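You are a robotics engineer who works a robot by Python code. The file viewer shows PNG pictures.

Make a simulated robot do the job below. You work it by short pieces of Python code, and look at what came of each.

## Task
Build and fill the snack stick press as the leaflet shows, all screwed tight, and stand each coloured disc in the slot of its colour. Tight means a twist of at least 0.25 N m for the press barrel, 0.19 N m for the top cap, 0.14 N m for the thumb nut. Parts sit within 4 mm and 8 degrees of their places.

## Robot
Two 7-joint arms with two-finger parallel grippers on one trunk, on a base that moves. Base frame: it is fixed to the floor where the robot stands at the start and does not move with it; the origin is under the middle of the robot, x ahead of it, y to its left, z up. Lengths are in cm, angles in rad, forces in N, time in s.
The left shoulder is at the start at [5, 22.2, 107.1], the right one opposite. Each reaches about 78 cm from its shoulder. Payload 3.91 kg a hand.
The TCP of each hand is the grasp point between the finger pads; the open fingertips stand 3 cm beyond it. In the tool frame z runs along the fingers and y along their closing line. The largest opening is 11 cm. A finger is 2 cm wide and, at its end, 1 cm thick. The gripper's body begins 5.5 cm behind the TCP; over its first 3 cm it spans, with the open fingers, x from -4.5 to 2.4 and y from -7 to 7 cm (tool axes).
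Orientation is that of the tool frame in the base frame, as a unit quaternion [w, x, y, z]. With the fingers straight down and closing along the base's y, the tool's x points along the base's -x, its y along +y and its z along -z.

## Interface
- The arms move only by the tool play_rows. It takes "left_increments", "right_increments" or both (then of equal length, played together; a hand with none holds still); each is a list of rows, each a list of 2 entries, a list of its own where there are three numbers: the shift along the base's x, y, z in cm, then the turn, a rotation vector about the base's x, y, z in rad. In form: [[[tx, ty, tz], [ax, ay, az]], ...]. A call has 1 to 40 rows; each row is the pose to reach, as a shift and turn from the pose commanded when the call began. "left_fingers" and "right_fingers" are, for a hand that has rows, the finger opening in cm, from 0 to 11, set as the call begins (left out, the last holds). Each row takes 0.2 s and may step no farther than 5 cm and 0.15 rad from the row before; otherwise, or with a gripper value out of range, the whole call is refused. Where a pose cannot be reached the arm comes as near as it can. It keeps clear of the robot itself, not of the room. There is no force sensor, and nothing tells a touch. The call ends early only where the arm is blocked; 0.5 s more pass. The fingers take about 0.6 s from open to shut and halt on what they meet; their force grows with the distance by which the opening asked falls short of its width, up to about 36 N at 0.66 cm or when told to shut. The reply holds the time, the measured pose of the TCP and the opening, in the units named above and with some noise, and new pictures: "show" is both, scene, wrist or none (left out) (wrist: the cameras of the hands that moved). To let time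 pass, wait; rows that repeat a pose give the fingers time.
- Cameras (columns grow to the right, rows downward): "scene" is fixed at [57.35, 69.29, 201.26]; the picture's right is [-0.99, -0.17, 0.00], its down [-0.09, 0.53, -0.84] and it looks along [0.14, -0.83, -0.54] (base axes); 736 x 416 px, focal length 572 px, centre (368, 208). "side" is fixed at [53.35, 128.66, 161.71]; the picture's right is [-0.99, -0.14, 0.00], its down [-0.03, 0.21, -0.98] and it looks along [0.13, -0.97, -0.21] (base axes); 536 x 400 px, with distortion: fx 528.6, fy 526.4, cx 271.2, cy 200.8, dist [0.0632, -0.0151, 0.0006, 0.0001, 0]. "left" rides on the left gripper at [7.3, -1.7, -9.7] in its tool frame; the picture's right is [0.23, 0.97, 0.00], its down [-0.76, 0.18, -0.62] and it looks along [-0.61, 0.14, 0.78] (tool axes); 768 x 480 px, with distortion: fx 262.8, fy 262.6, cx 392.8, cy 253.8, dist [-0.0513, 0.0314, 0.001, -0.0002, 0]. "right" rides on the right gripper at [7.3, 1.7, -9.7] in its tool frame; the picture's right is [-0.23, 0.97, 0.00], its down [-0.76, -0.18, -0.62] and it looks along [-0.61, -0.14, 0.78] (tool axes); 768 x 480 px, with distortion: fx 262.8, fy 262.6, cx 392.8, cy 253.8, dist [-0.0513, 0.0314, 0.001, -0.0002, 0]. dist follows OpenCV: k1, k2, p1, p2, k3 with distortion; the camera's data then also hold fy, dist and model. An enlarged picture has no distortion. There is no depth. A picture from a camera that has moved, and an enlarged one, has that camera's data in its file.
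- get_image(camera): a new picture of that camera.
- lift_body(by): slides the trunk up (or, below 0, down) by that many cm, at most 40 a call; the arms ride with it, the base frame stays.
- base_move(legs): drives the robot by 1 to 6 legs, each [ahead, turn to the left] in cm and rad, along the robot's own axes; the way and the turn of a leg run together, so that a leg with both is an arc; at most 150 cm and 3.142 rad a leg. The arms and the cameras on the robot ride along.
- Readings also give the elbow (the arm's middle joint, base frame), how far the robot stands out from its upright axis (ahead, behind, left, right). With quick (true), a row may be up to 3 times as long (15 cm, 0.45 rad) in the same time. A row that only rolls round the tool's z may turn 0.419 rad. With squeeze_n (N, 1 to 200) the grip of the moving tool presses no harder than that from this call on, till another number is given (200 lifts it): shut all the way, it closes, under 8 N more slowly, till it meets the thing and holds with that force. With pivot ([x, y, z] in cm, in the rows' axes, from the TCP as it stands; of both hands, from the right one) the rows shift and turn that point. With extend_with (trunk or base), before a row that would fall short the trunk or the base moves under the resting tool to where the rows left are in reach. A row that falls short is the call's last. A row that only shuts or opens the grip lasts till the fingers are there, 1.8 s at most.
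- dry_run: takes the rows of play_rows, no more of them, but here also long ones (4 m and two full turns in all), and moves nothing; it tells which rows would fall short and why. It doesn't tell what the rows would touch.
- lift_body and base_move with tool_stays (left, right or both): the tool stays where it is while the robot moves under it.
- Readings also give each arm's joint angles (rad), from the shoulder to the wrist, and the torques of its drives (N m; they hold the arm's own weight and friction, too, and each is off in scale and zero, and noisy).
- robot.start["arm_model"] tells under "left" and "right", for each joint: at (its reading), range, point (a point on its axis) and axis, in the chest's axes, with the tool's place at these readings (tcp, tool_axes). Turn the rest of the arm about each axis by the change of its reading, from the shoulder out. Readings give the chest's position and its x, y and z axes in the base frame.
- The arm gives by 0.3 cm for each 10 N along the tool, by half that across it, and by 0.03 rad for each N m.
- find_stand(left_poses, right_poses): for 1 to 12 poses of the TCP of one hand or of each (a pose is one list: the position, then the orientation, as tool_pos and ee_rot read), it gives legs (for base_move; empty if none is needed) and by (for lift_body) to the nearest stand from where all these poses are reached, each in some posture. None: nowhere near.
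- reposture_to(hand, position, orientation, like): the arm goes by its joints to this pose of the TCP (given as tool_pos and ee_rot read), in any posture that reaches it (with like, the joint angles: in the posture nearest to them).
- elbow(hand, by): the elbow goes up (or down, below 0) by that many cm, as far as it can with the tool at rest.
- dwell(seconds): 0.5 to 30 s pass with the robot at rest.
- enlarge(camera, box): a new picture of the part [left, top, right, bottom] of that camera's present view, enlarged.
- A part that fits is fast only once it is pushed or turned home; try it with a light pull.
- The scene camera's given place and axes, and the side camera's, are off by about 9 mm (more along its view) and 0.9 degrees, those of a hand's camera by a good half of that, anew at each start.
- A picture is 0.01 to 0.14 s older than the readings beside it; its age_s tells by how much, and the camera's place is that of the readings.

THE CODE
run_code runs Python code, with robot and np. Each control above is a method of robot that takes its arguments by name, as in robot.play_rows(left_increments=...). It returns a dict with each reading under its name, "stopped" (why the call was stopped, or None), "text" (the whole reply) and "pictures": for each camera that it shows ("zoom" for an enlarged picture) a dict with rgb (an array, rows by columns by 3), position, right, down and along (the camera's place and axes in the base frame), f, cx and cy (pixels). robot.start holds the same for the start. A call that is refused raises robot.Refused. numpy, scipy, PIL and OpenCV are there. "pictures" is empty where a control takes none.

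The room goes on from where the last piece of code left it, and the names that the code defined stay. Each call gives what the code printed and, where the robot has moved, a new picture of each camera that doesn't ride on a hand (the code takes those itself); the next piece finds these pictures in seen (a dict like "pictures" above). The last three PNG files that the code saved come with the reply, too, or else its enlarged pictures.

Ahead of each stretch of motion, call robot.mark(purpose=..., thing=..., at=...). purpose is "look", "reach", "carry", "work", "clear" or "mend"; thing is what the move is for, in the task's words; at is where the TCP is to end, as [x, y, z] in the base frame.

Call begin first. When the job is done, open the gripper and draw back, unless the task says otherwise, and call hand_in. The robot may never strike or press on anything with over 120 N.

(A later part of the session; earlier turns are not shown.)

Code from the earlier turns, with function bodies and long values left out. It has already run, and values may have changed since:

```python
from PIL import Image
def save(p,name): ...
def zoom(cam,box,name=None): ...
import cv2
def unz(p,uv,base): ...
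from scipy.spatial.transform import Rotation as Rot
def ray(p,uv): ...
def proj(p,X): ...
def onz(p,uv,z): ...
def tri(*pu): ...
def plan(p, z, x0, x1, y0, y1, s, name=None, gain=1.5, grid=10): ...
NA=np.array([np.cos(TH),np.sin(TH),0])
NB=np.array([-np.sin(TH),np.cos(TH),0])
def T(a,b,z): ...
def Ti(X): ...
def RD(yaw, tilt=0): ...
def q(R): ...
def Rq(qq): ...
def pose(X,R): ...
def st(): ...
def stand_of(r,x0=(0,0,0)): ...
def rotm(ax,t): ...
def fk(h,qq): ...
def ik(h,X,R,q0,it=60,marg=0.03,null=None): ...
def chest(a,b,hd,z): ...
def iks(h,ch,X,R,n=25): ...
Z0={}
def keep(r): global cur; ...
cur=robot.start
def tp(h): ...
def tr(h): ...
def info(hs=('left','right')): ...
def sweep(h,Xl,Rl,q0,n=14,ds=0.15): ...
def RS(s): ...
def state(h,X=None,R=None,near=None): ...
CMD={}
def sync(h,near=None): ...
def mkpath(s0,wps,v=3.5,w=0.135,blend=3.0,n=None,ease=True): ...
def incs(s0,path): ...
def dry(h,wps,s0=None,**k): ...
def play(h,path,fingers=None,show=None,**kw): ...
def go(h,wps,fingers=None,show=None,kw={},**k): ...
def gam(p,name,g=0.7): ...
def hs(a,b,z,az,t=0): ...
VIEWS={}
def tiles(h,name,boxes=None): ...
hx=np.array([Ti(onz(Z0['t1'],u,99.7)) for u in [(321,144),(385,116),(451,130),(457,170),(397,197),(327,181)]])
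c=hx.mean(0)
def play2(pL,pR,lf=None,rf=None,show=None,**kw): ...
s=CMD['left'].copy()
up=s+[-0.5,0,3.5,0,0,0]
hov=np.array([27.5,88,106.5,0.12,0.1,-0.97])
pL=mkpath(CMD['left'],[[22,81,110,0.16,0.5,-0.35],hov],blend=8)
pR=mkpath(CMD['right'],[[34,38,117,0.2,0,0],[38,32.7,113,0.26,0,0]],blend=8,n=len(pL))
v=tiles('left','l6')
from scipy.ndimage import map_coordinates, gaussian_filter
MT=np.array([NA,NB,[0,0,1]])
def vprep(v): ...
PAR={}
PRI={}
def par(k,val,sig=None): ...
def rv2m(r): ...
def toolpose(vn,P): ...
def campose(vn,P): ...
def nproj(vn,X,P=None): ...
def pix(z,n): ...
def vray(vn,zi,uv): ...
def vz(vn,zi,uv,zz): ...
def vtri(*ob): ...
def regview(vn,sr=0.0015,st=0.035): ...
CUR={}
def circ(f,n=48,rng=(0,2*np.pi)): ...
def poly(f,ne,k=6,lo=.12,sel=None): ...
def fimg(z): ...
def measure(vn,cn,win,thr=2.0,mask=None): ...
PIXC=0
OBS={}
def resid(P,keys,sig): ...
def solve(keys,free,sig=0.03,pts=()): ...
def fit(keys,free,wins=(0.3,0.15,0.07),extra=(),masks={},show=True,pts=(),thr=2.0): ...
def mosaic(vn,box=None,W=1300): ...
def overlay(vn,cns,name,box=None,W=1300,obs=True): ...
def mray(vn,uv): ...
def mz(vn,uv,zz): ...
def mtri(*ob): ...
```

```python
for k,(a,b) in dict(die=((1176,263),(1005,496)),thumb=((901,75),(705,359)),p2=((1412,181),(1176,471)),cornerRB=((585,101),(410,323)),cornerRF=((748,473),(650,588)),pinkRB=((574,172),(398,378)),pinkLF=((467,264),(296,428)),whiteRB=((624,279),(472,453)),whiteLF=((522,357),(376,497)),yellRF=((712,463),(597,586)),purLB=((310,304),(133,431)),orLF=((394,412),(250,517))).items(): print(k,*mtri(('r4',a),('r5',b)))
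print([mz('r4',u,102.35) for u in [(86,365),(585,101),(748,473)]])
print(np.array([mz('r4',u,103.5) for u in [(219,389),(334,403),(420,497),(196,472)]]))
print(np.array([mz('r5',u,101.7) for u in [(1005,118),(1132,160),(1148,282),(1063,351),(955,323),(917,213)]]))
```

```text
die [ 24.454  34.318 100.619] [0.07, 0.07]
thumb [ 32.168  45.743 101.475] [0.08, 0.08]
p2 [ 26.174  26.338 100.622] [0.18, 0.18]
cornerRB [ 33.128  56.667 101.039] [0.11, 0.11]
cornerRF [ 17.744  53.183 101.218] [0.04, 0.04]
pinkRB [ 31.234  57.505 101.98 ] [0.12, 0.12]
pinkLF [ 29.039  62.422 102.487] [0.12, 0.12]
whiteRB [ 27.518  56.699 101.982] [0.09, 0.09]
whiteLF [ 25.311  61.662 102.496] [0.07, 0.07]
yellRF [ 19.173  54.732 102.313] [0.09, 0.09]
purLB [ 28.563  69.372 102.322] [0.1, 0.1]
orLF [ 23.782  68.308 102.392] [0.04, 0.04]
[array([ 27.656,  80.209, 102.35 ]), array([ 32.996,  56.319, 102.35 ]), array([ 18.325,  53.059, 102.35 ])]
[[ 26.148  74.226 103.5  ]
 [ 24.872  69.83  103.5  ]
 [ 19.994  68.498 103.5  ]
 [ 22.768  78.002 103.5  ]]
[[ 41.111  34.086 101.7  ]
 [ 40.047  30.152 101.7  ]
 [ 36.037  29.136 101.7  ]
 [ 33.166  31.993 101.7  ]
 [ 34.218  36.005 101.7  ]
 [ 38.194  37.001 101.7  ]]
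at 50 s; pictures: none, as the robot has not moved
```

```python
def B2T(P,U):
    a,b,y,z=P['base']; U=np.atleast_2d(np.array(U,float)); c,s=np.cos(y),np.sin(y)
    return np.stack([a+c*U[:,0]-s*U[:,1],b+s*U[:,0]+c*U[:,1],z+U[:,2]],1)
SL=dict(purple=(0,1.5),orange=(0,.5),green=(0,-.5),red=(0,-1.5),pink=(1,1.5),white=(1,.5),blue=(1,-.5),yellow=(1,-1.5))
par('base',[21.3,73.7,0.225,101.1]); par('slot',[-9.3,-16.2,3.8,2.95,0.6,0.3,1.2]); par('rim',[3.75,4.4,1.2]); par('board',[8.0,5.8,-19.4])
def slotrect(P,k,inner,bot=False):
    s=P['slot']; c,r=SL[k]; L=s[3]-inner*s[5]; W=s[4]-inner*s[5]; u0=r*s[2]; v0=s[c]; h=0 if bot else s[6]
    return B2T(P,[[u0+W,v0+L,h],[u0+W,v0-L,h],[u0-W,v0-L,h],[u0-W,v0+L,h]])
def hexv(ap,yaw=0):
    th=yaw+np.arange(6)*np.pi/3; return np.stack([np.cos(th),np.sin(th)],1)*ap/np.cos(np.pi/6)
def rimv(P,i,bot=False): return B2T(P,np.c_[hexv(P['rim'][i]),np.full(6,0 if bot else P['rim'][2])])
def boardv(P): w,l,r=P['board']; return B2T(P,[[w,l,0],[w,r,0],[-w,r,0],[-w,l,0]])
for k in SL:
    for inner in (0,1): CUR[f's{inner}_{k}']=poly(lambda P,k=k,inner=inner:slotrect(P,k,inner),4,[7,2,7,2],lo=0.25)
CUR['rim_in']=poly(lambda P:rimv(P,0),6); CUR['rim_out']=poly(lambda P:rimv(P,1),6); CUR['board']=poly(boardv,4,14,lo=0.06)
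par('die',[24.45,34.3,100.6,2.6]); par('dieh',[0.23]); CUR['die']=circ(lambda P:P['die']); CUR['dieh']=circ(lambda P:np.r_[P['die'][:3],P['dieh']],12)
par('thumb',[32.17,45.74,101.5,0.42]); CUR['thumbh']=circ(lambda P:P['thumb'],16)
c=mz('r4',(917,283),100.7); par('red',[c[0],c[1],100.7,2.65]); par('redh',[0.4]); CUR['red']=circ(lambda P:P['red']); CUR['redh']=circ(lambda P:np.r_[P['red'][:3],P['redh']],16)
par('ring',[37.13,33.06,101.7,0.26,3.58,2.75]); 
CUR['ring']=poly(lambda P:np.c_[hexv(P['ring'][4],P['ring'][3])+P['ring'][:2],np.full(6,P['ring'][2])],6,8)
CUR['ringb']=circ(lambda P:np.r_[P['ring'][:3],P['ring'][5]])
def click(vn,uv,f,sig=0.05):
    m=VIEWS[vn]['mos']; n=np.array([(uv[0]-m['cx'])/m['f'],(uv[1]-m['cy'])/m['f']])
    def fn(P):
        p,d=nproj(vn,f(P),P); return (p[0]-n)*d[0]/sig
    return fn
CL=[]
for a,b,f in [((1176,263),(1005,496),lambda P:P['die'][:3]),((901,75),(705,359),lambda P:P['thumb'][:3]),((585,101),(410,323),lambda P:boardv(P)[1]),((748,473),(650,588),lambda P:boardv(P)[2]),((574,172),(398,378),lambda P:slotrect(P,'pink',0)[1]),((467,264),(296,428),lambda P:slotrect(P,'pink',0)[3]),((624,279),(472,453),lambda P:slotrect(P,'white',0)[1]),((522,357),(376,497),lambda P:slotrect(P,'white',0)[3]),((712,463),(597,586),lambda P:slotrect(P,'yellow',0)[2]),((310,304),(133,431),lambda P:slotrect(P,'purple',0)[0]),((394,412),(250,517),lambda P:slotrect(P,'orange',0)[3])]:
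    CL+=[click('r4',a,f),click('r5',b,f)]
CL+=[click('r4',(86,365),lambda P:boardv(P)[0]),click('r4',(219,389),lambda P:rimv(P,1)[0]),click('r4',(334,403),lambda P:rimv(P,1)[5]),click('r4',(420,497),lambda P:rimv(P,1)[4]),click('r4',(196,472),lambda P:rimv(P,1)[1]),click('r4',(429,247),lambda P:slotrect(P,'purple',0)[1],.3)]
for k,s in (('slot',[.5,.5,.3,.2,.1,.02,.2]),('rim',[.02,.2,.2]),('board',.5)): par(k,PAR[k],s)
free=['base','slot','rim','board','die','thumb','m_right','v_r4','v_r5']
sd,_=solve([],free,pts=CL)
for f in free: print(f,PAR[f],sd[f])
print(np.round([np.linalg.norm(f(PAR)) for f in CL],1))
allc=[f's{i}_{k}' for k in SL for i in (0,1)]+['rim_in','rim_out','board','die','dieh','thumbh','red','redh','ring','ringb']
overlay('r4',allc,'a.png',[60,0,768,330],1600); overlay('r5',allc,'b.png',[-40,70,620,340],1600);
```

```text
base [ 20.886  74.117   0.231 100.786] [0.498 0.502 0.005 0.518]
slot [ -9.121 -15.845   3.782   2.82    0.561   0.3     1.079] [0.121 0.129 0.023 0.023 0.014 0.02  0.058]
rim [3.75  4.389 1.333] [0.02  0.032 0.123]
board [  7.927   5.793 -19.848] [0.043 0.151 0.138]
die [ 24.726  34.135 100.583   2.6  ] [   0.544    0.542    0.517 1000.   ]
thumb [ 32.29   45.612 101.358   0.42 ] [   0.496    0.493    0.515 1000.   ]
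m_right [ 0.011  0.01  -0.002 -0.126  0.111  0.094] [0.003 0.004 0.004 0.475 0.487 0.491]
v_r4 [ 0.    -0.     0.001  0.003  0.003 -0.02 ] [0.001 0.001 0.001 0.035 0.035 0.034]
v_r5 [-0.001  0.    -0.001 -0.003 -0.003  0.02 ] [0.001 0.001 0.001 0.035 0.035 0.034]
[1.  1.  0.1 0.1 0.4 0.4 0.4 0.  0.5 2.3 2.5 2.2 1.  2.7 0.7 2.5 0.9 2.  0.4 0.1 1.4 1.6 0.5 2.1 5.1 2.6 2.1 0.8]
at 50 s; pictures: a.png, b.png
```

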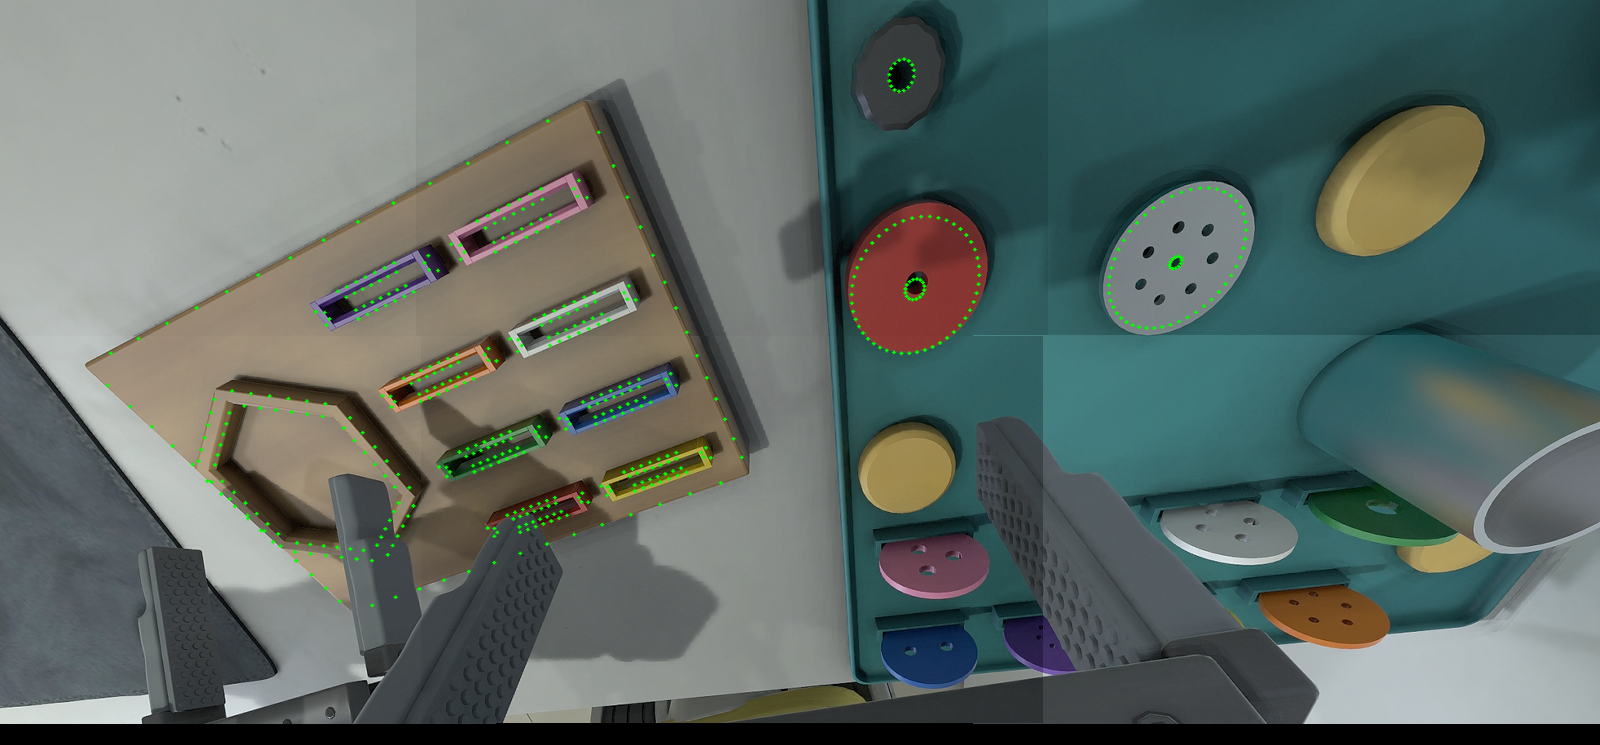

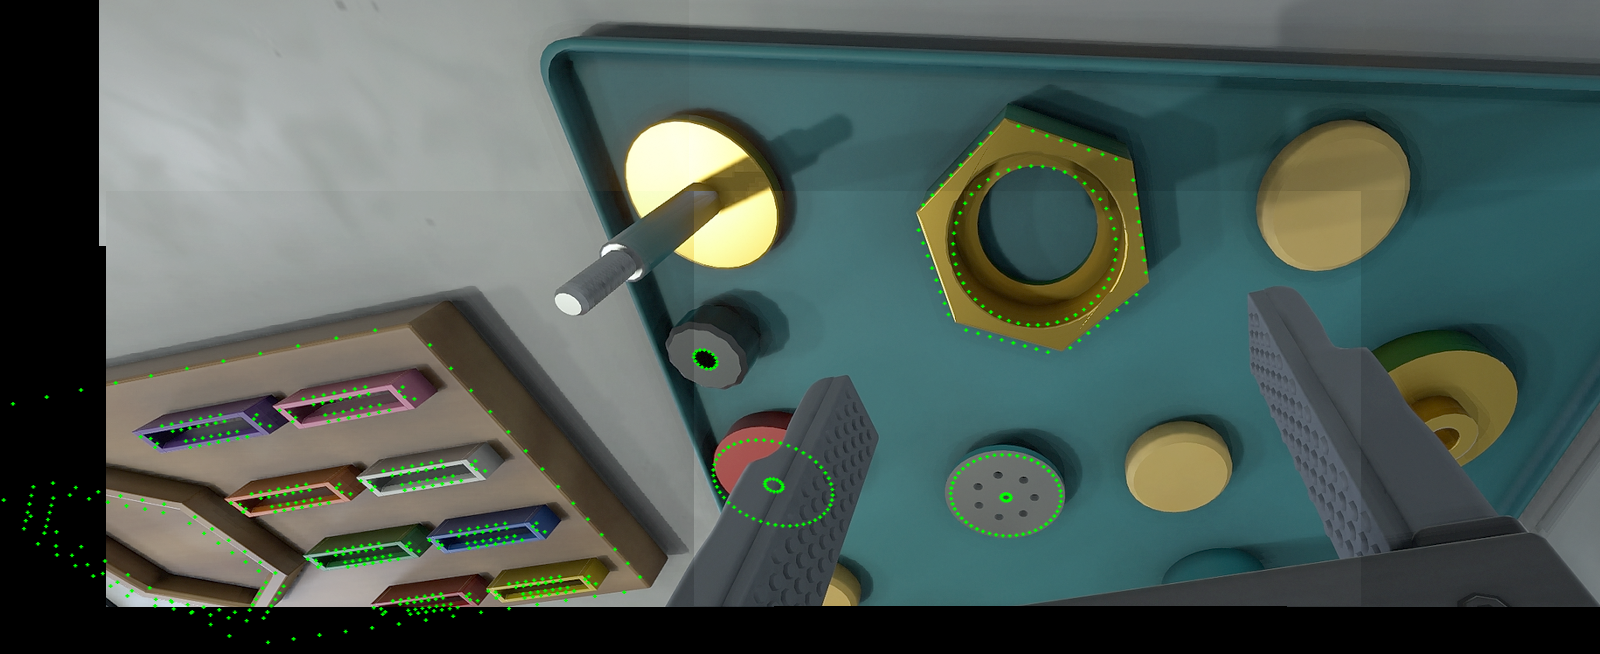

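```python
def fingermask(vn):
    v=VIEWS[vn]; w=v['w']/2; hulls=[]
    Xt,Rt=toolpose(vn,PAR)
    for sg in (1,-1):
        pts=np.array([[x,sg*y,z] for x in (-1.3,1.3) for y,z in ((w-.25,3.3),(w+1.2,3.3),(w+1.8,0.3),(w+2.0,-5.5),(w-.25,-5.5))]); hulls.append(cv2.convexHull(nproj(vn,Xt+pts@Rt.T)[0].astype(np.float32)))
    pts=np.array([[x,y,z] for x in (-4,2.6) for y in(-7,7) for z in (-5.3,-6.5)]); hulls.append(cv2.convexHull(nproj(vn,Xt+pts@Rt.T)[0].astype(np.float32)))
    return lambda n,X: np.array([all(cv2.pointPolygonTest(hh,(float(p[0]),float(p[1])),False)<0 for hh in hulls) for p in n])
MASK={vn:fingermask(vn) for vn in ('r4','r5')}
par('uoff',[0,0],0.3)
def slotrect(P,k,inner,bot=False):
    s=P['slot']; c,r=SL[k]; L=s[3]-inner*s[5]; W=s[4]-inner*s[5]; u0=r*s[2]+P['uoff'][0]; v0=s[c]; h=0 if bot else s[6]
    return B2T(P,[[u0+W,v0+L,h],[u0+W,v0-L,h],[u0-W,v0-L,h],[u0-W,v0+L,h]])
def boardv(P): w,l,r=P['board']; u=P['uoff'][1]; return B2T(P,[[u+w,l,0],[u+w,r,0],[u-w,r,0],[u-w,l,0]])
CUR['board']=poly(boardv,4,14,lo=0.06)
c=mz('r4',(917,283),100.55); par('red',[c[0],c[1],100.55,2.85]); PAR['die'][3]=2.72
vv=np.array([mz('r5',u,101.5) for u in [(1005,118),(1132,160),(1148,282),(1063,351),(955,323),(917,213)]]); c=vv.mean(0); par('ring',[c[0],c[1],101.5,0.26,3.58,3.0],[9,9,0.3,9,9,9])
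par('slot',PAR['slot'],[.5,.5,.3,.2,.1,.1,.2]); par('rim',[3.7,4.39,1.2],[.2,.2,.2])
keys=[(vn,c) for vn in ('r4','r5') for c in allc if not (vn=='r4' and c.startswith('ring')) and not(vn=='r5' and c=='redh')]
free=['base','slot','uoff','rim','board','die','dieh','thumb','red','redh','ring','m_right','v_r4','v_r5']
fit(keys,free,wins=(0.2,0.12,0.07),masks=MASK)
overlay('r4',allc,'a.png',[60,0,768,330],1600); overlay('r5',allc,'b.png',[-40,70,620,340],1600);
```

```text
median resid 0.0084 n 956
  base [ 20.9317  74.2789   0.2261 101.0024] +- [0.477 0.493 0.004 0.512]
  slot [ -9.133  -15.884    3.7921   2.7697   0.4801   0.2099   1.1425] +- [0.071 0.091 0.017 0.018 0.006 0.008 0.036]
  uoff [ 0.0109 -0.072 ] +- [0.022 0.027]
  rim [3.6871 4.431  1.2732] +- [0.022 0.026 0.049]
  board [  7.8889   6.0472 -19.8127] +- [0.039 0.071 0.107]
  die [ 24.5963  34.3318 100.5959   2.8482] +- [0.528 0.532 0.511 0.014]
  dieh [0.2098] +- [0.013]
  thumb [ 32.1958  45.8156 101.3954   0.4275] +- [0.482 0.485 0.51  0.011]
  red [ 25.302   44.8696 100.3484   2.9081] +- [0.505 0.509 0.521 0.019]
  redh [0.4488] +- [0.013]
  ring [ 37.1185  33.1406 101.5      0.2592   3.5842   3.0292] +- [0.52  0.499 0.3   0.01  0.099 0.084]
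  m_right [ 0.0033  0.0057 -0.0045 -0.1691  0.0185  0.0227] +- [0.002 0.003 0.004 0.47  0.482 0.489]
  v_r4 [0.0014 0.0002 0.0001 0.0047 0.0006 0.0014] +- [0.001 0.001 0.001 0.035 0.035 0.032]
  v_r5 [-0.0014 -0.0005  0.0001 -0.0047 -0.0006 -0.0014] +- [0.001 0.001 0.001 0.035 0.035 0.032]
at 50 s; pictures: a.png, b.png
```

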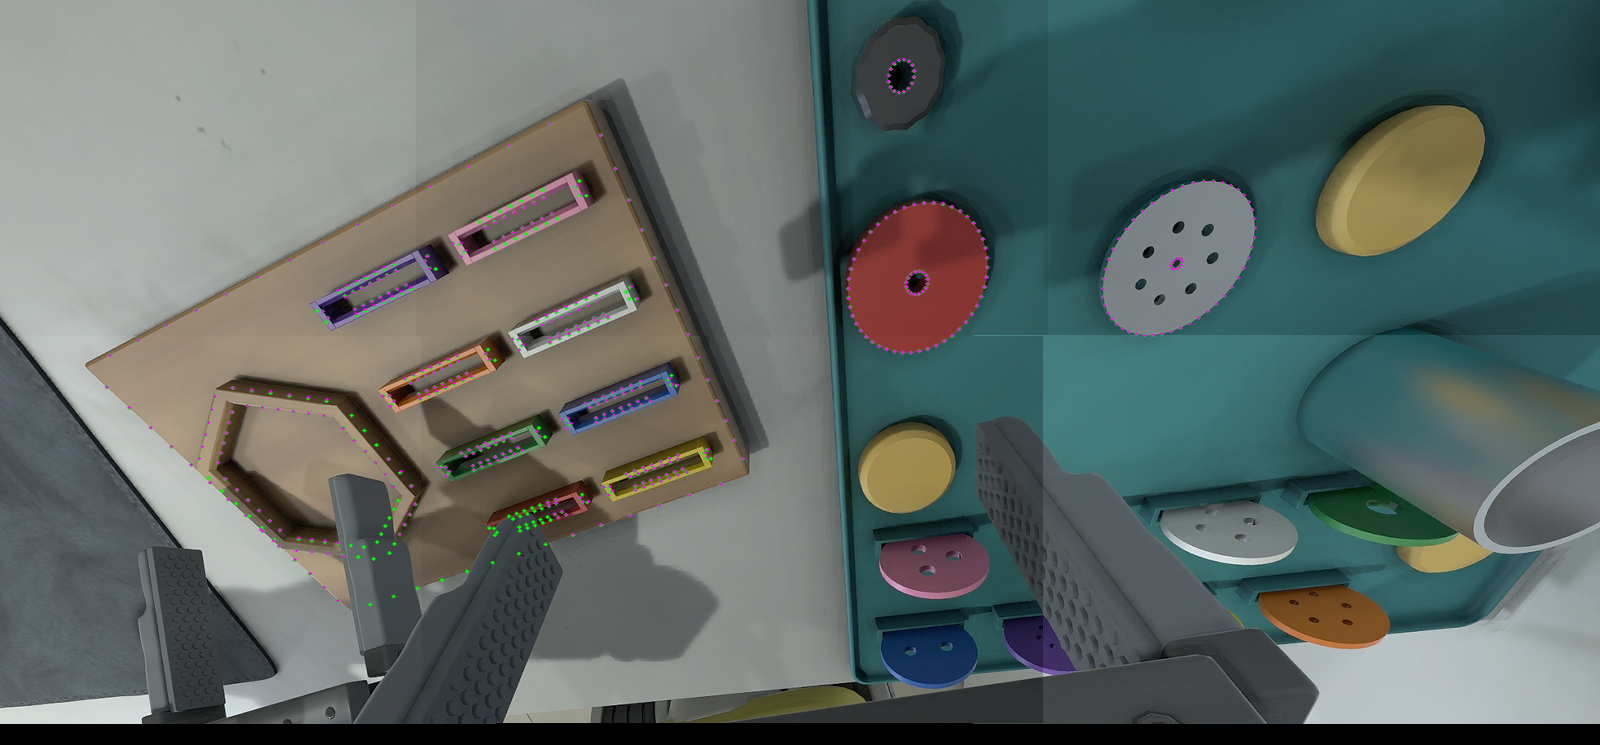

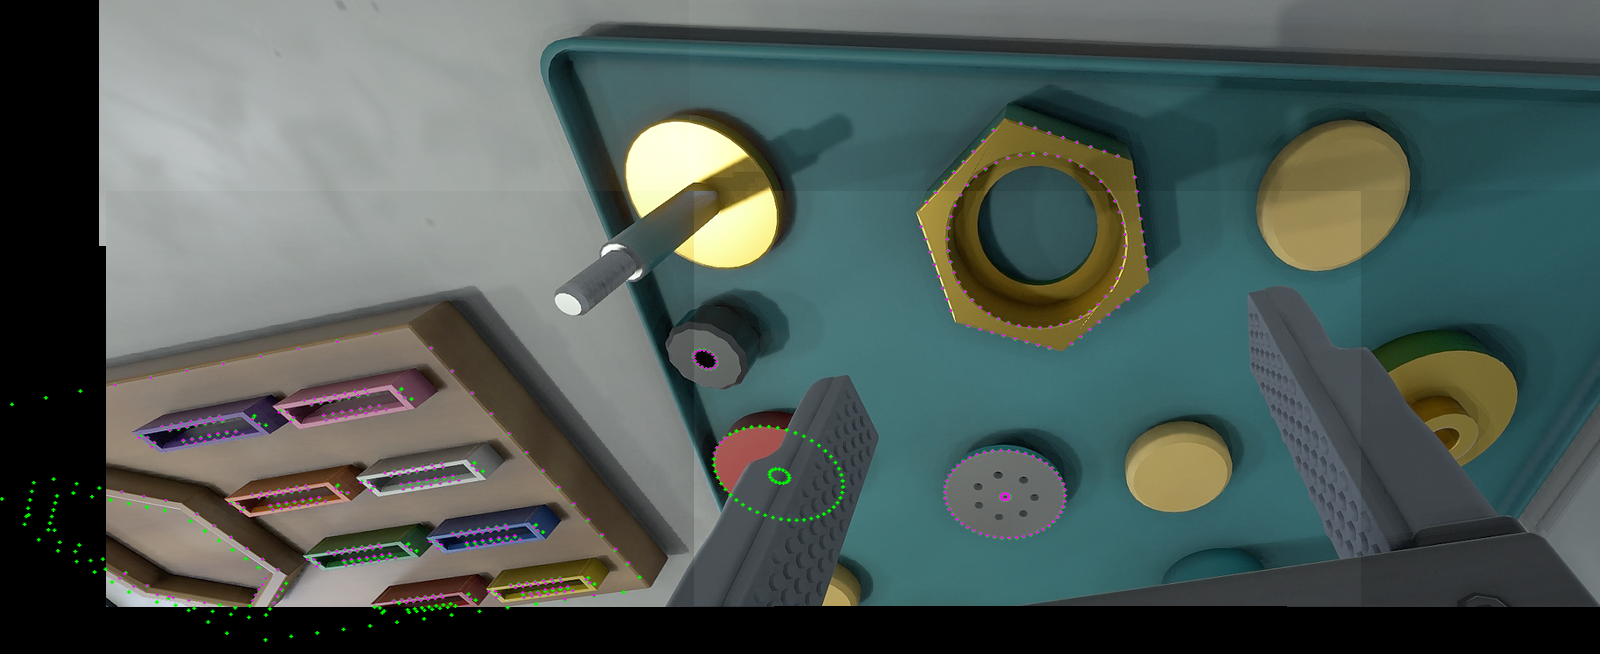

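```python
zf=zoom('right',[270,205,370,275]); zf2=zoom('right',[445,175,545,245])
VIEWS['r5']['z']+= [zf,zf2]
m5=overlay('r5',[],'a.png',[270,175,530,280],1600); m4=overlay('r4',[],'b.png',[270,175,530,280],1600)
overlay('r4',allc,'c.png',[140,60,400,260],1500); VIEWS['r4']['mos']=m4
```

```text
at 50 s; pictures: a.png, b.png, c.png
```

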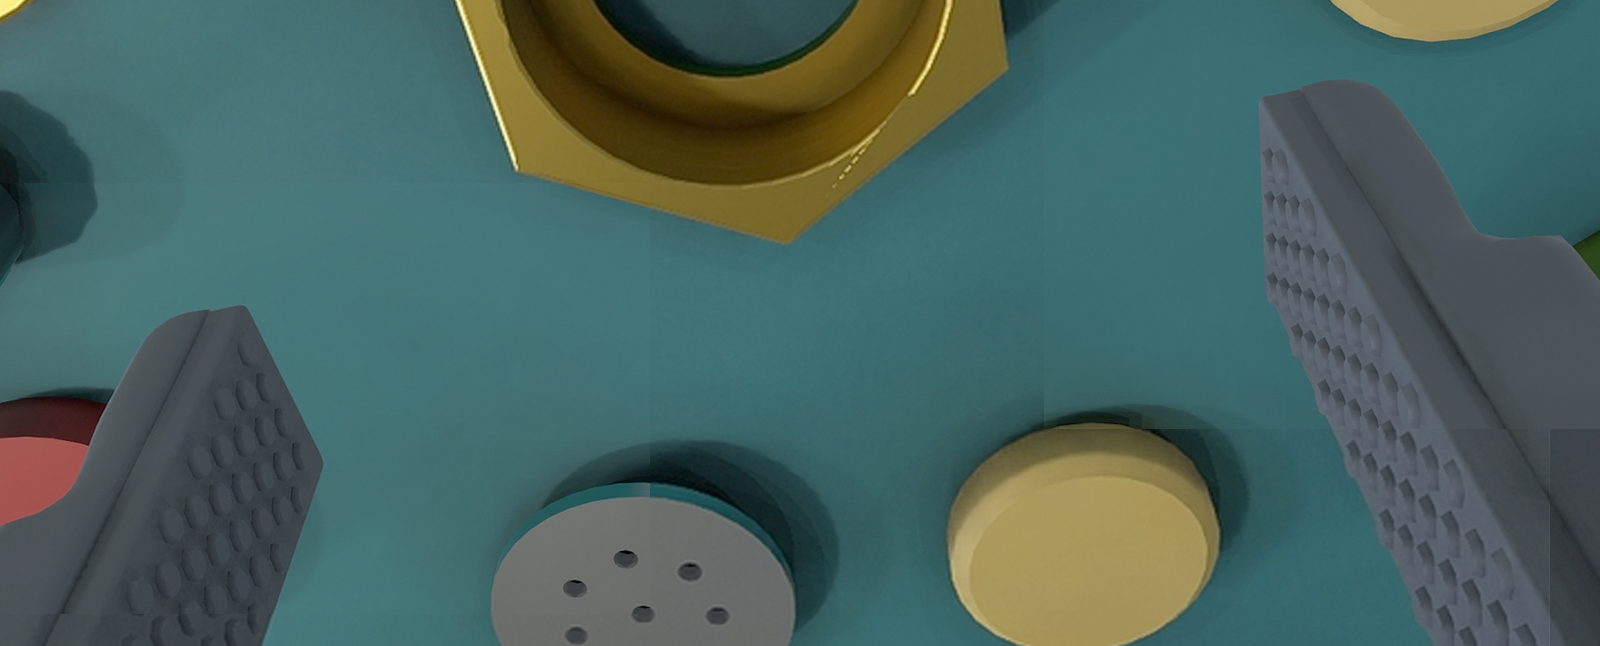

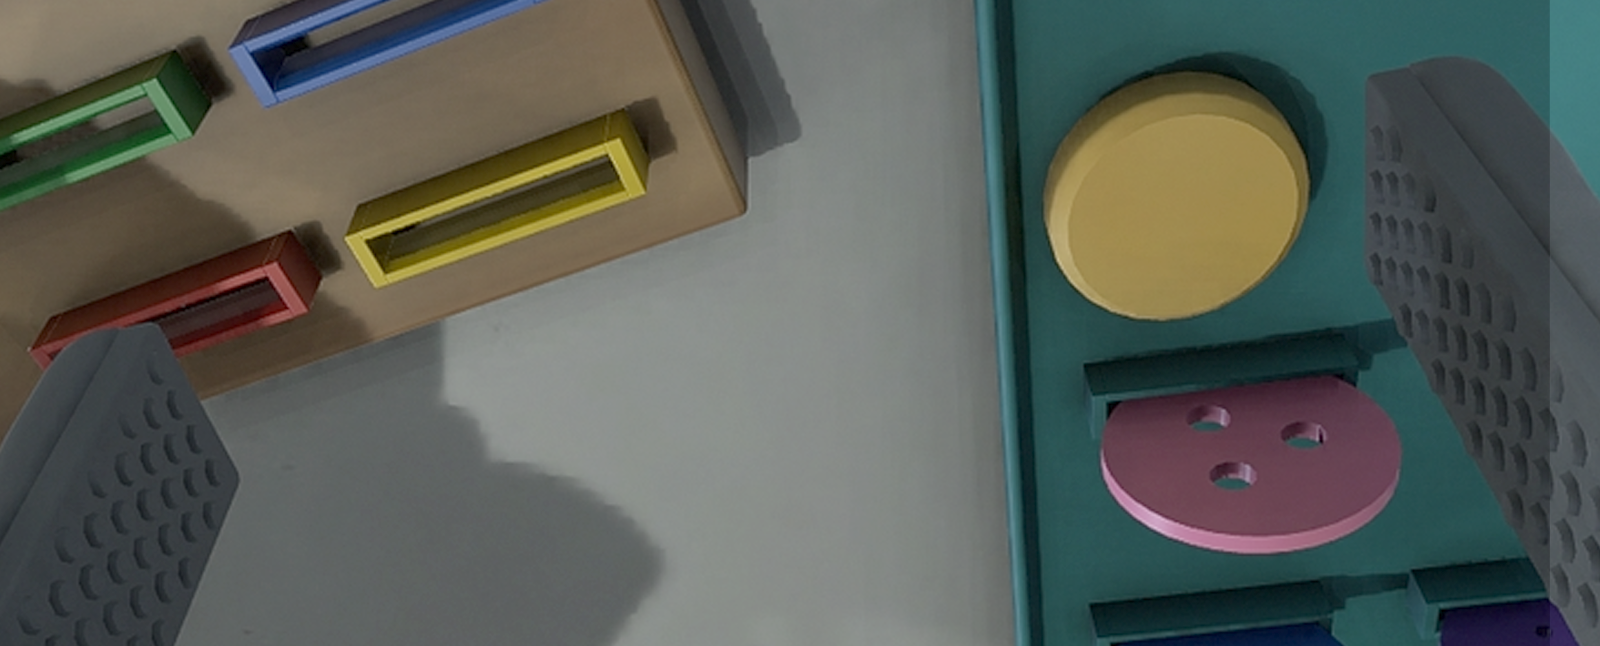

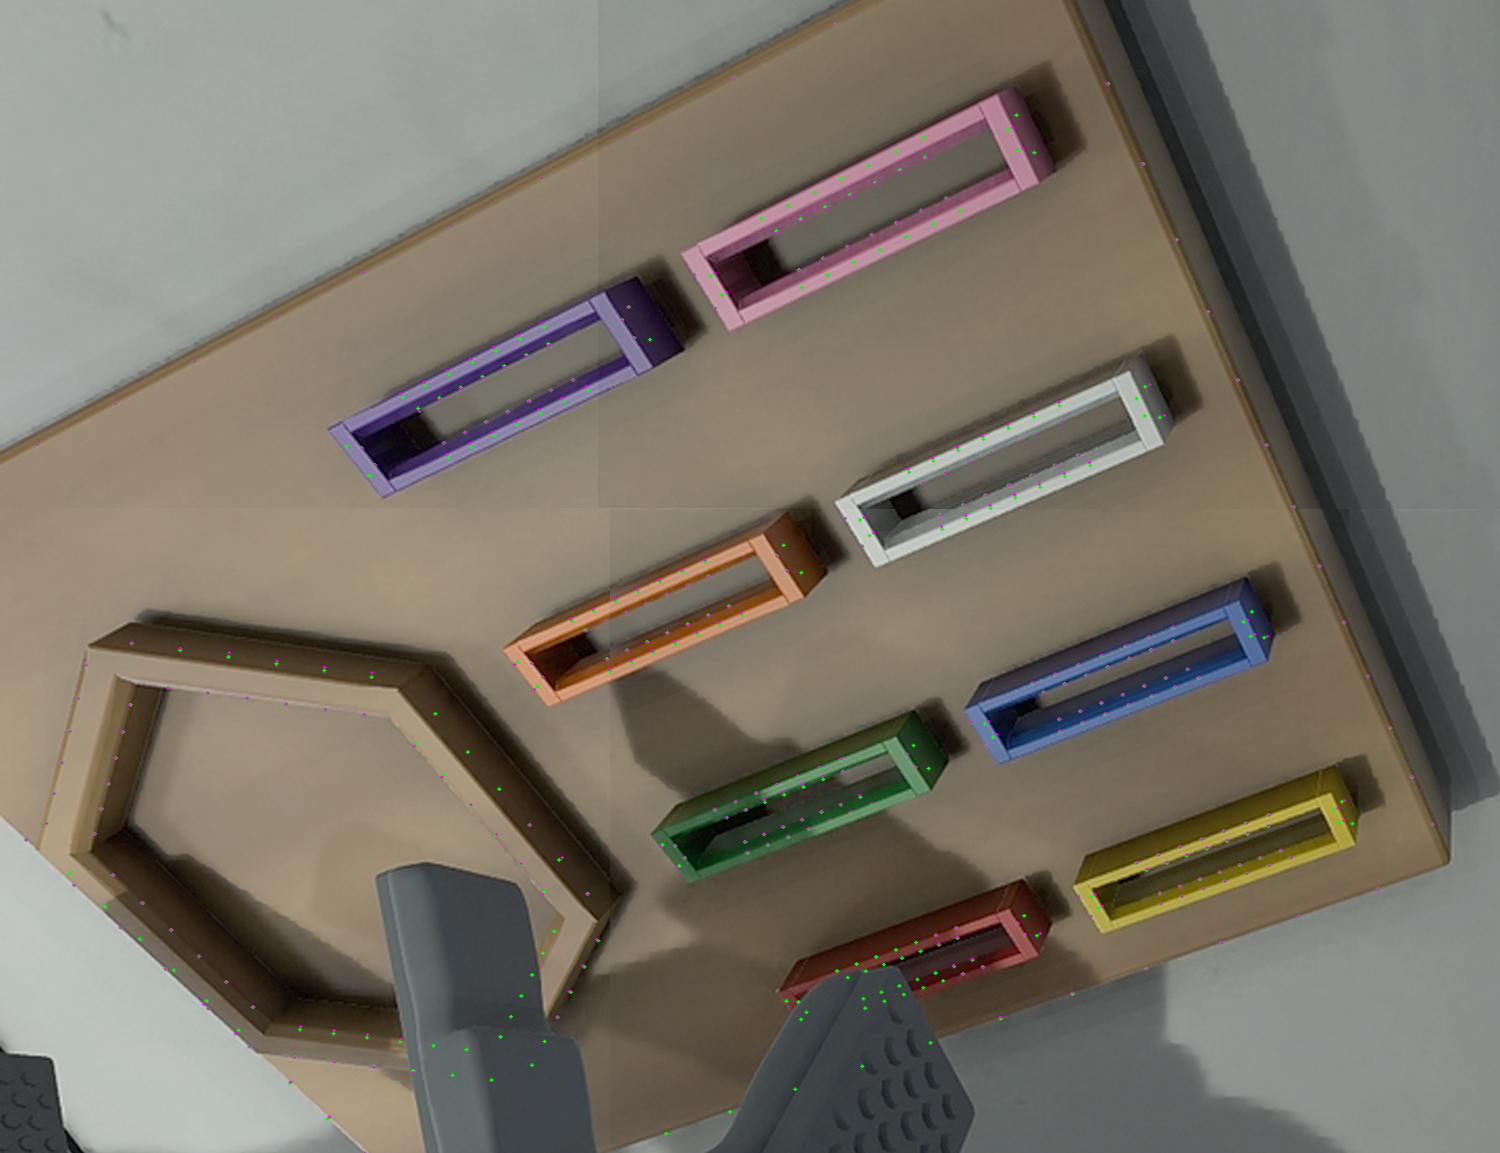

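```python
m4f=m4; m5f=m5
m4b=overlay('r4',[],'c.png',[140,60,400,260],1500)
m5b=overlay('r5',[],'a.png',[-10,190,250,330],1600)
```

```text
at 50 s; pictures: c.png, a.png
```

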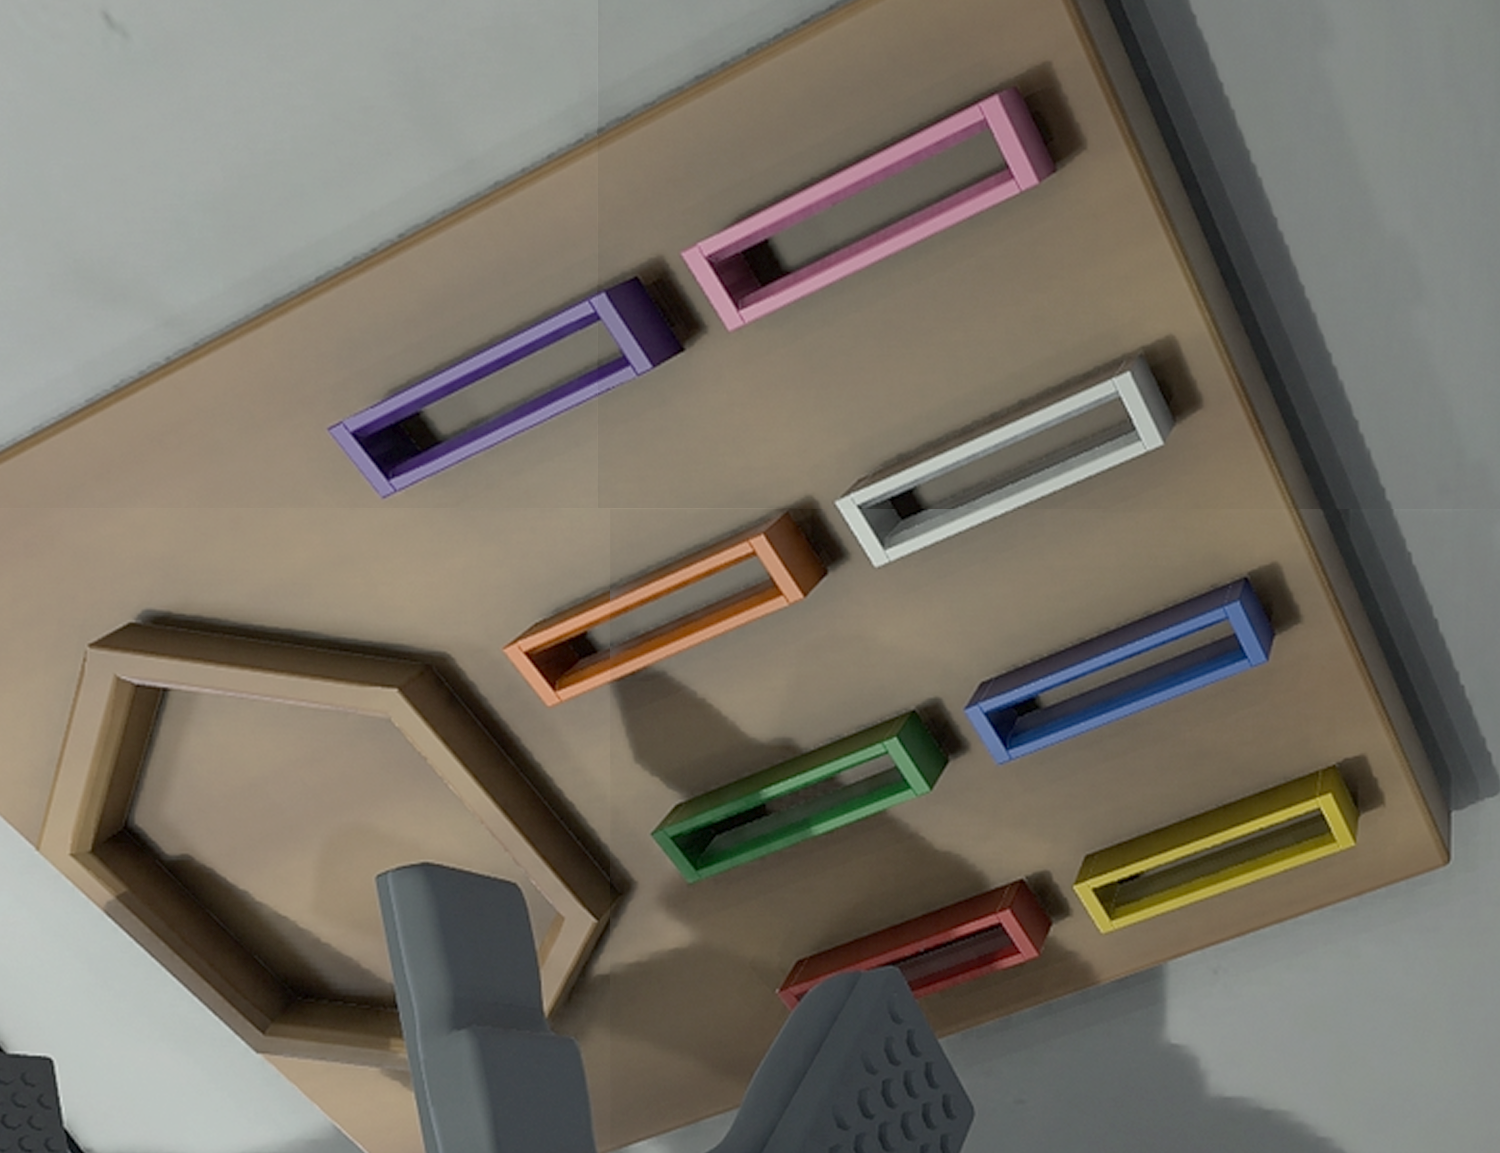

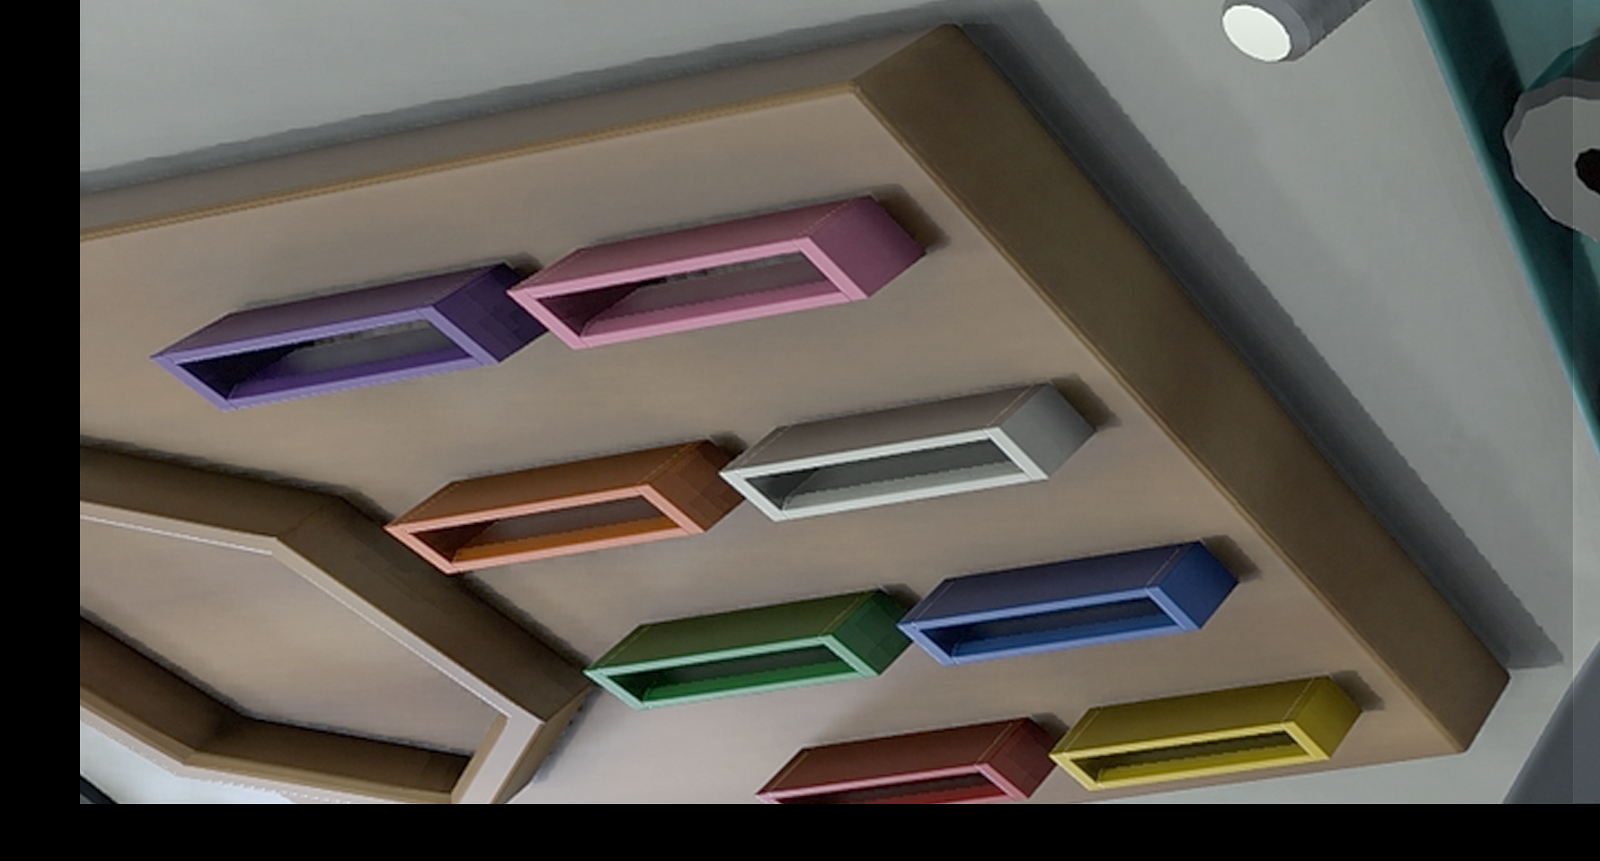

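```python
c4=dict(pink=[(681,253),(1000,96),(1041,180),(730,332)],purple=[(328,428),(605,292),(653,370),(384,499)],white=[(835,502),(1132,370),(1165,443),(876,568)],orange=[(502,648),(766,531),(805,596),(551,706)],green=[(651,832),(899,731),(932,788),(691,882)],blue=[(964,708),(1241,597),(1269,658),(1000,764)],yellow=[(1073,885),(1333,791),(1356,843),(1104,933)])
c5=dict(pink=[(506,291),(810,236),(870,298),(576,350)],purple=[(150,357),(433,307),(501,362),(222,410)],white=[(719,473),(999,425),(1046,479),(775,522)],orange=[(384,528),(650,483),(705,531),(446,574)],green=[(583,674),(834,635),(880,675),(637,709)],blue=[(897,626),(1161,585),(1201,628),(945,666)],yellow=[(1049,757),(1295,720),(1331,758),(1091,791)])
CL=[]
for vn,cc in (('r4',c4),('r5',c5)):
    for k,us in cc.items():
        for i,u in enumerate(us): CL.append(click(vn,u,lambda P,k=k,i=i:slotrect(P,k,0)[i],0.03))
CL+=[click('r5',(872,196),lambda P:slotrect(P,'pink',0,1)[1]),click('r5',(1237,578),lambda P:slotrect(P,'blue',0,1)[2]),click('r5',(1046,384),lambda P:slotrect(P,'white',0,1)[1]),click('r4',(639,278),lambda P:slotrect(P,'purple',0,1)[1])]
CL+=[click('r4',(88,646),lambda P:rimv(P,1)[0]),click('r4',(598,920),lambda P:rimv(P,1)[4]),click('r5',(543,722),lambda P:rimv(P,1)[4]),click('r4',(166,689),lambda P:rimv(P,0,1)[0]),click('r4',(127,829),lambda P:rimv(P,0,1)[1]),click('r4',(297,996),lambda P:rimv(P,0,1)[2]),click('r5',(853,90),lambda P:boardv(P)[1],.1),click('r5',(1466,752),lambda P:boardv(P)[2],.1),click('r4',(1448,860),lambda P:boardv(P)[2],.1)]
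par('fing',[1.0,0.08],[0.05,0.05])
def fpt(P,vn,sx,sy):
    Xt,Rt=toolpose(vn,P); return Xt+Rt@np.array([sx*P['fing'][0],sy*(VIEWS[vn]['w']/2+P['fing'][1]),3.0])
VIEWS['r4']['mos']=m4f; VIEWS['r5']['mos']=m5f
FC=[]
for vn,us in (('r5',[(246,304),(324,464),(1259,97),(1262,284)]),('r4',[(158,322),(241,481),(1366,75),(1366,262)])):
    for u,(sx,sy) in zip(us,[(1,-1),(-1,-1),(1,1),(-1,1)]): FC.append(click(vn,u,lambda P,vn=vn,sx=sx,sy=sy:fpt(P,vn,sx,sy),0.04))
rk=[k for k in keys if k[1] in('die','dieh','thumbh','red','redh','ring','ringb')]
free=['base','slot','uoff','rim','board','die','dieh','thumb','red','redh','ring','m_right','v_r4','v_r5','fing']
sd,md=solve(rk,free,pts=CL+FC)
for f in free: print(f,np.array2string(PAR[f],precision=4),sd[f])
print(np.round([np.linalg.norm(f(PAR)) for f in CL+FC],1))
```

```text
base [ 21.2099  74.4684   0.2276 101.4209] [0.119 0.119 0.002 0.148]
slot [ -9.5767 -16.346    3.7829   2.695    0.5612   0.3      1.1526] [0.061 0.075 0.011 0.009 0.004 0.1   0.029]
uoff [0.0244 0.0489] [0.024 0.067]
rim [3.4801 4.3949 0.91  ] [0.032 0.028 0.044]
board [  7.8461   5.8    -20.2835] [0.062 0.5   0.103]
die [ 25.047   34.1766 100.9218   2.8422] [0.099 0.042 0.146 0.009]
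dieh [0.2093] [0.013]
thumb [ 32.6251  45.6354 101.7038   0.4265] [0.086 0.038 0.145 0.01 ]
red [ 25.7573  44.6919 100.7227   2.8945] [0.096 0.045 0.179 0.017]
redh [0.4467] [0.013]
ring [ 37.4396  32.9959 101.4999   0.2602   3.6291   3.067 ] [0.129 0.041 0.3   0.009 0.056 0.047]
m_right [ 0.      0.0061 -0.0043 -0.0235 -0.2465 -0.4648] [0.002 0.002 0.002 0.04  0.035 0.137]
v_r4 [ 0.0013  0.0002  0.0006  0.0283  0.0111 -0.0063] [0.001 0.001 0.001 0.033 0.034 0.031]
v_r5 [-0.0008 -0.0003  0.0007 -0.0283 -0.0111  0.0063] [0.001 0.001 0.001 0.033 0.034 0.031]
fing [0.9675 0.0747] [0.017 0.045]
[0.4 1.3 0.6 0.5 0.7 0.9 2.2 0.4 0.7 0.6 0.5 0.9 0.9 1.1 0.9 0.7 0.9 2.6 0.9 0.6 0.4 1.  0.6 0.9 0.5 0.5 0.6 1.2 1.  0.5 0.6 1.  1.  0.5 0.3 1.1 0.  1.  2.5
 0.7 0.2 1.  1.  0.6 1.2 1.3 0.4 1.  0.6 1.3 0.3 0.3 1.4 0.8 0.4 1.1 0.9 2.  0.8 0.7 0.8 1.3 0.9 3.9 2.5 1.1 0.1 0.7 0.4 2.4 2.4 2.2 2.8 3.1 3.  1.8 1.8]
at 50 s; pictures: none, as the robot has not moved
```

```python
for vn,v in VIEWS.items(): print(vn,v['Rt'].T@(v['o']-v['Xt']),(v['Rt'].T@v['Rc']).ravel().round(4))
print(np.array([f(PAR)*0.04 for f in FC]))
print(cur['right_ee_rot'],cur['right_tool_pos'])
```

```text
r3 [ 7.273  1.583 -9.696] [-0.228 -0.761 -0.608  0.974 -0.179 -0.141 -0.001 -0.624  0.781]
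l5 [ 7.239 -1.713 -9.809] [ 0.226 -0.762 -0.607  0.974  0.177  0.14   0.    -0.623  0.782]
r4 [ 7.312  1.707 -9.726] [-0.227 -0.761 -0.608  0.974 -0.178 -0.14  -0.002 -0.624  0.781]
r5 [ 7.48   1.633 -9.744] [-0.227 -0.76  -0.608  0.974 -0.177 -0.143  0.001 -0.625  0.781]
l6 [ 7.358 -1.629 -9.717] [ 0.226 -0.763 -0.606  0.974  0.177  0.14   0.    -0.622  0.783]
[[ 0.09   0.037]
 [ 0.095  0.017]
 [ 0.057  0.067]
 [ 0.087  0.071]
 [-0.109 -0.057]
 [-0.091 -0.08 ]
 [-0.051 -0.052]
 [-0.071 -0.006]]
[-0.001, 0.995, -0.102, -0.002] [99.13, -85.86, 112.99]
at 50 s; pictures: none, as the robot has not moved
```

```python
def orth(M):
    U,_,Vt=np.linalg.svd(M); return U@Vt
MOUNT={'right':(np.array([7.3,1.68,-9.71]),orth(np.array([[-0.2268,-0.7613,-0.6075],[0.9739,-0.1773,-0.1415],[0,-0.6237,0.7817]]))),
       'left':(np.array([7.3,-1.68,-9.71]),orth(np.array([[0.2268,-0.7613,-0.6075],[0.9739,0.1773,0.1415],[0,-0.6237,0.7817]])))}
def vprep(v):
    b=v['base']; v['o']=Ti(b['position']); v['Rc']=orth(MT@np.array([b['right'],b['down'],b['along']]).T)
    if v['h'] in MOUNT:
        t,Rm=MOUNT[v['h']]; v['Rt']=v['Rc']@Rm.T; v['Xt']=v['o']-v['Rt']@t
    return v
for vn,v in VIEWS.items():
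    vprep(v); s=state(v['h'],T(*v['Xt']),Rot.from_matrix(MT.T@v['Rt']),near=v['cmd'][3]); print(vn,s,s-v['cmd'],Ti(v['X'])-v['Xt'])
sd,md=solve(rk,free,pts=CL+FC)
for f in free: print(f,np.array2string(PAR[f],precision=4),sd[f])
print(np.round([np.linalg.norm(f(PAR)) for f in CL+FC],1))
```

```text
r3 [ 24.833  52.048 118.028   0.079   0.002  -0.001] [-0.037  0.092 -0.012 -0.001 -0.    -0.001] [ 0.037 -0.092  0.012]
l5 [ 19.999  74.111 104.192   0.216   0.8     0.179] [-0.001  0.211 -0.258  0.006 -0.002  0.008] [ 0.112 -0.022 -0.022]
r4 [ 24.774  51.894 118.04    0.08    0.001  -0.001] [-0.096 -0.063  0.    -0.    -0.001 -0.002] [-0.006  0.045 -0.02 ]
r5 [ 37.963  32.629 113.035   0.26   -0.006   0.001] [-0.037 -0.071  0.035 -0.    -0.006  0.001] [-0.147 -0.102 -0.045]
l6 [ 27.558  88.058 106.321   0.119   0.108  -0.974] [ 0.058  0.058 -0.179 -0.001  0.008 -0.004] [-0.085  0.021 -0.021]
base [ 21.2675  74.4705   0.2277 101.418 ] [0.119 0.119 0.002 0.148]
slot [ -9.5703 -16.3358   3.7813   2.6935   0.561    0.3      1.152 ] [0.061 0.075 0.011 0.009 0.004 0.1   0.029]
uoff [0.0242 0.0486] [0.024 0.067]
rim [3.4779 4.3924 0.9097] [0.032 0.028 0.044]
board [  7.843    5.8    -20.2716] [0.062 0.5   0.103]
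die [ 25.1075  34.1989 100.9238   2.841 ] [0.099 0.042 0.146 0.009]
dieh [0.2092] [0.013]
thumb [ 32.6804  45.6539 101.7033   0.4263] [0.086 0.038 0.145 0.01 ]
red [ 25.8156  44.7096 100.7222   2.8934] [0.096 0.045 0.178 0.017]
redh [0.4465] [0.013]
ring [ 37.4935  33.0206 101.4999   0.2603   3.6276   3.0657] [0.129 0.041 0.3   0.009 0.056 0.047]
m_right [ 0.0001  0.0064 -0.0042 -0.0526 -0.2919 -0.4884] [0.002 0.002 0.002 0.04  0.035 0.137]
v_r4 [ 0.0014  0.0003  0.0006  0.0282  0.0118 -0.0086] [0.001 0.001 0.001 0.033 0.034 0.031]
v_r5 [-0.0006 -0.0003  0.0007 -0.0282 -0.0118  0.0086] [0.001 0.001 0.001 0.033 0.034 0.031]
fing [0.9641 0.06  ] [0.017 0.045]
[0.4 1.3 0.6 0.5 0.7 0.9 2.2 0.4 0.7 0.6 0.5 0.9 0.9 1.1 0.9 0.7 0.9 2.6 1.  0.6 0.4 1.  0.6 0.9 0.5 0.5 0.6 1.2 1.  0.5 0.6 1.  1.  0.5 0.3 1.1 0.  1.  2.5
 0.7 0.2 1.  1.  0.5 1.2 1.3 0.4 1.  0.6 1.3 0.3 0.3 1.4 0.8 0.4 1.1 0.9 1.9 0.8 0.7 0.8 1.3 0.9 3.9 2.5 1.1 0.1 0.7 0.4 0.3 0.6 0.2 0.9 0.5 1.  0.3 1.3]
at 50 s; pictures: none, as the robot has not moved
```

```python
def snap(h,name,boxes=None):
    v=tiles(h,name,boxes); regview(name,0.002,0.05); MASK[name]=fingermask(name); return v
def tstate(vn,P=None):
    Xt,Rt=toolpose(vn,P or PAR); v=VIEWS[vn]; return state(v['h'],T(*Xt),Rot.from_matrix(MT.T@Rt),near=v['cmd'][3])
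for vn in ('r3','r4','r5'): PRI['v_'+vn]=(np.zeros(6),np.array([.002]*3+[.05]*3))
r=go('right',[[37.5,33.07,106.3,0.26,0.003,0]])
v=snap('right','r6'); print(tstate('r6'))
overlay('r6',['ring','ringb','die','dieh','thumbh'],'a.png',[100,40,680,340],1400);
```

```text
right at [ 37.381  32.969 106.3     0.258   0.005  -0.002] err [-0.119 -0.101  0.    -0.002  0.002 -0.002] w 9.2 elb [ 12.224  19.29  128.36 ] q [ 2.023  1.038 -2.121  1.463 -1.335  1.443  0.312]
[ 37.422  33.064 106.252   0.261   0.008  -0.002]
at 52 s; pictures: scene, side, a.png
```

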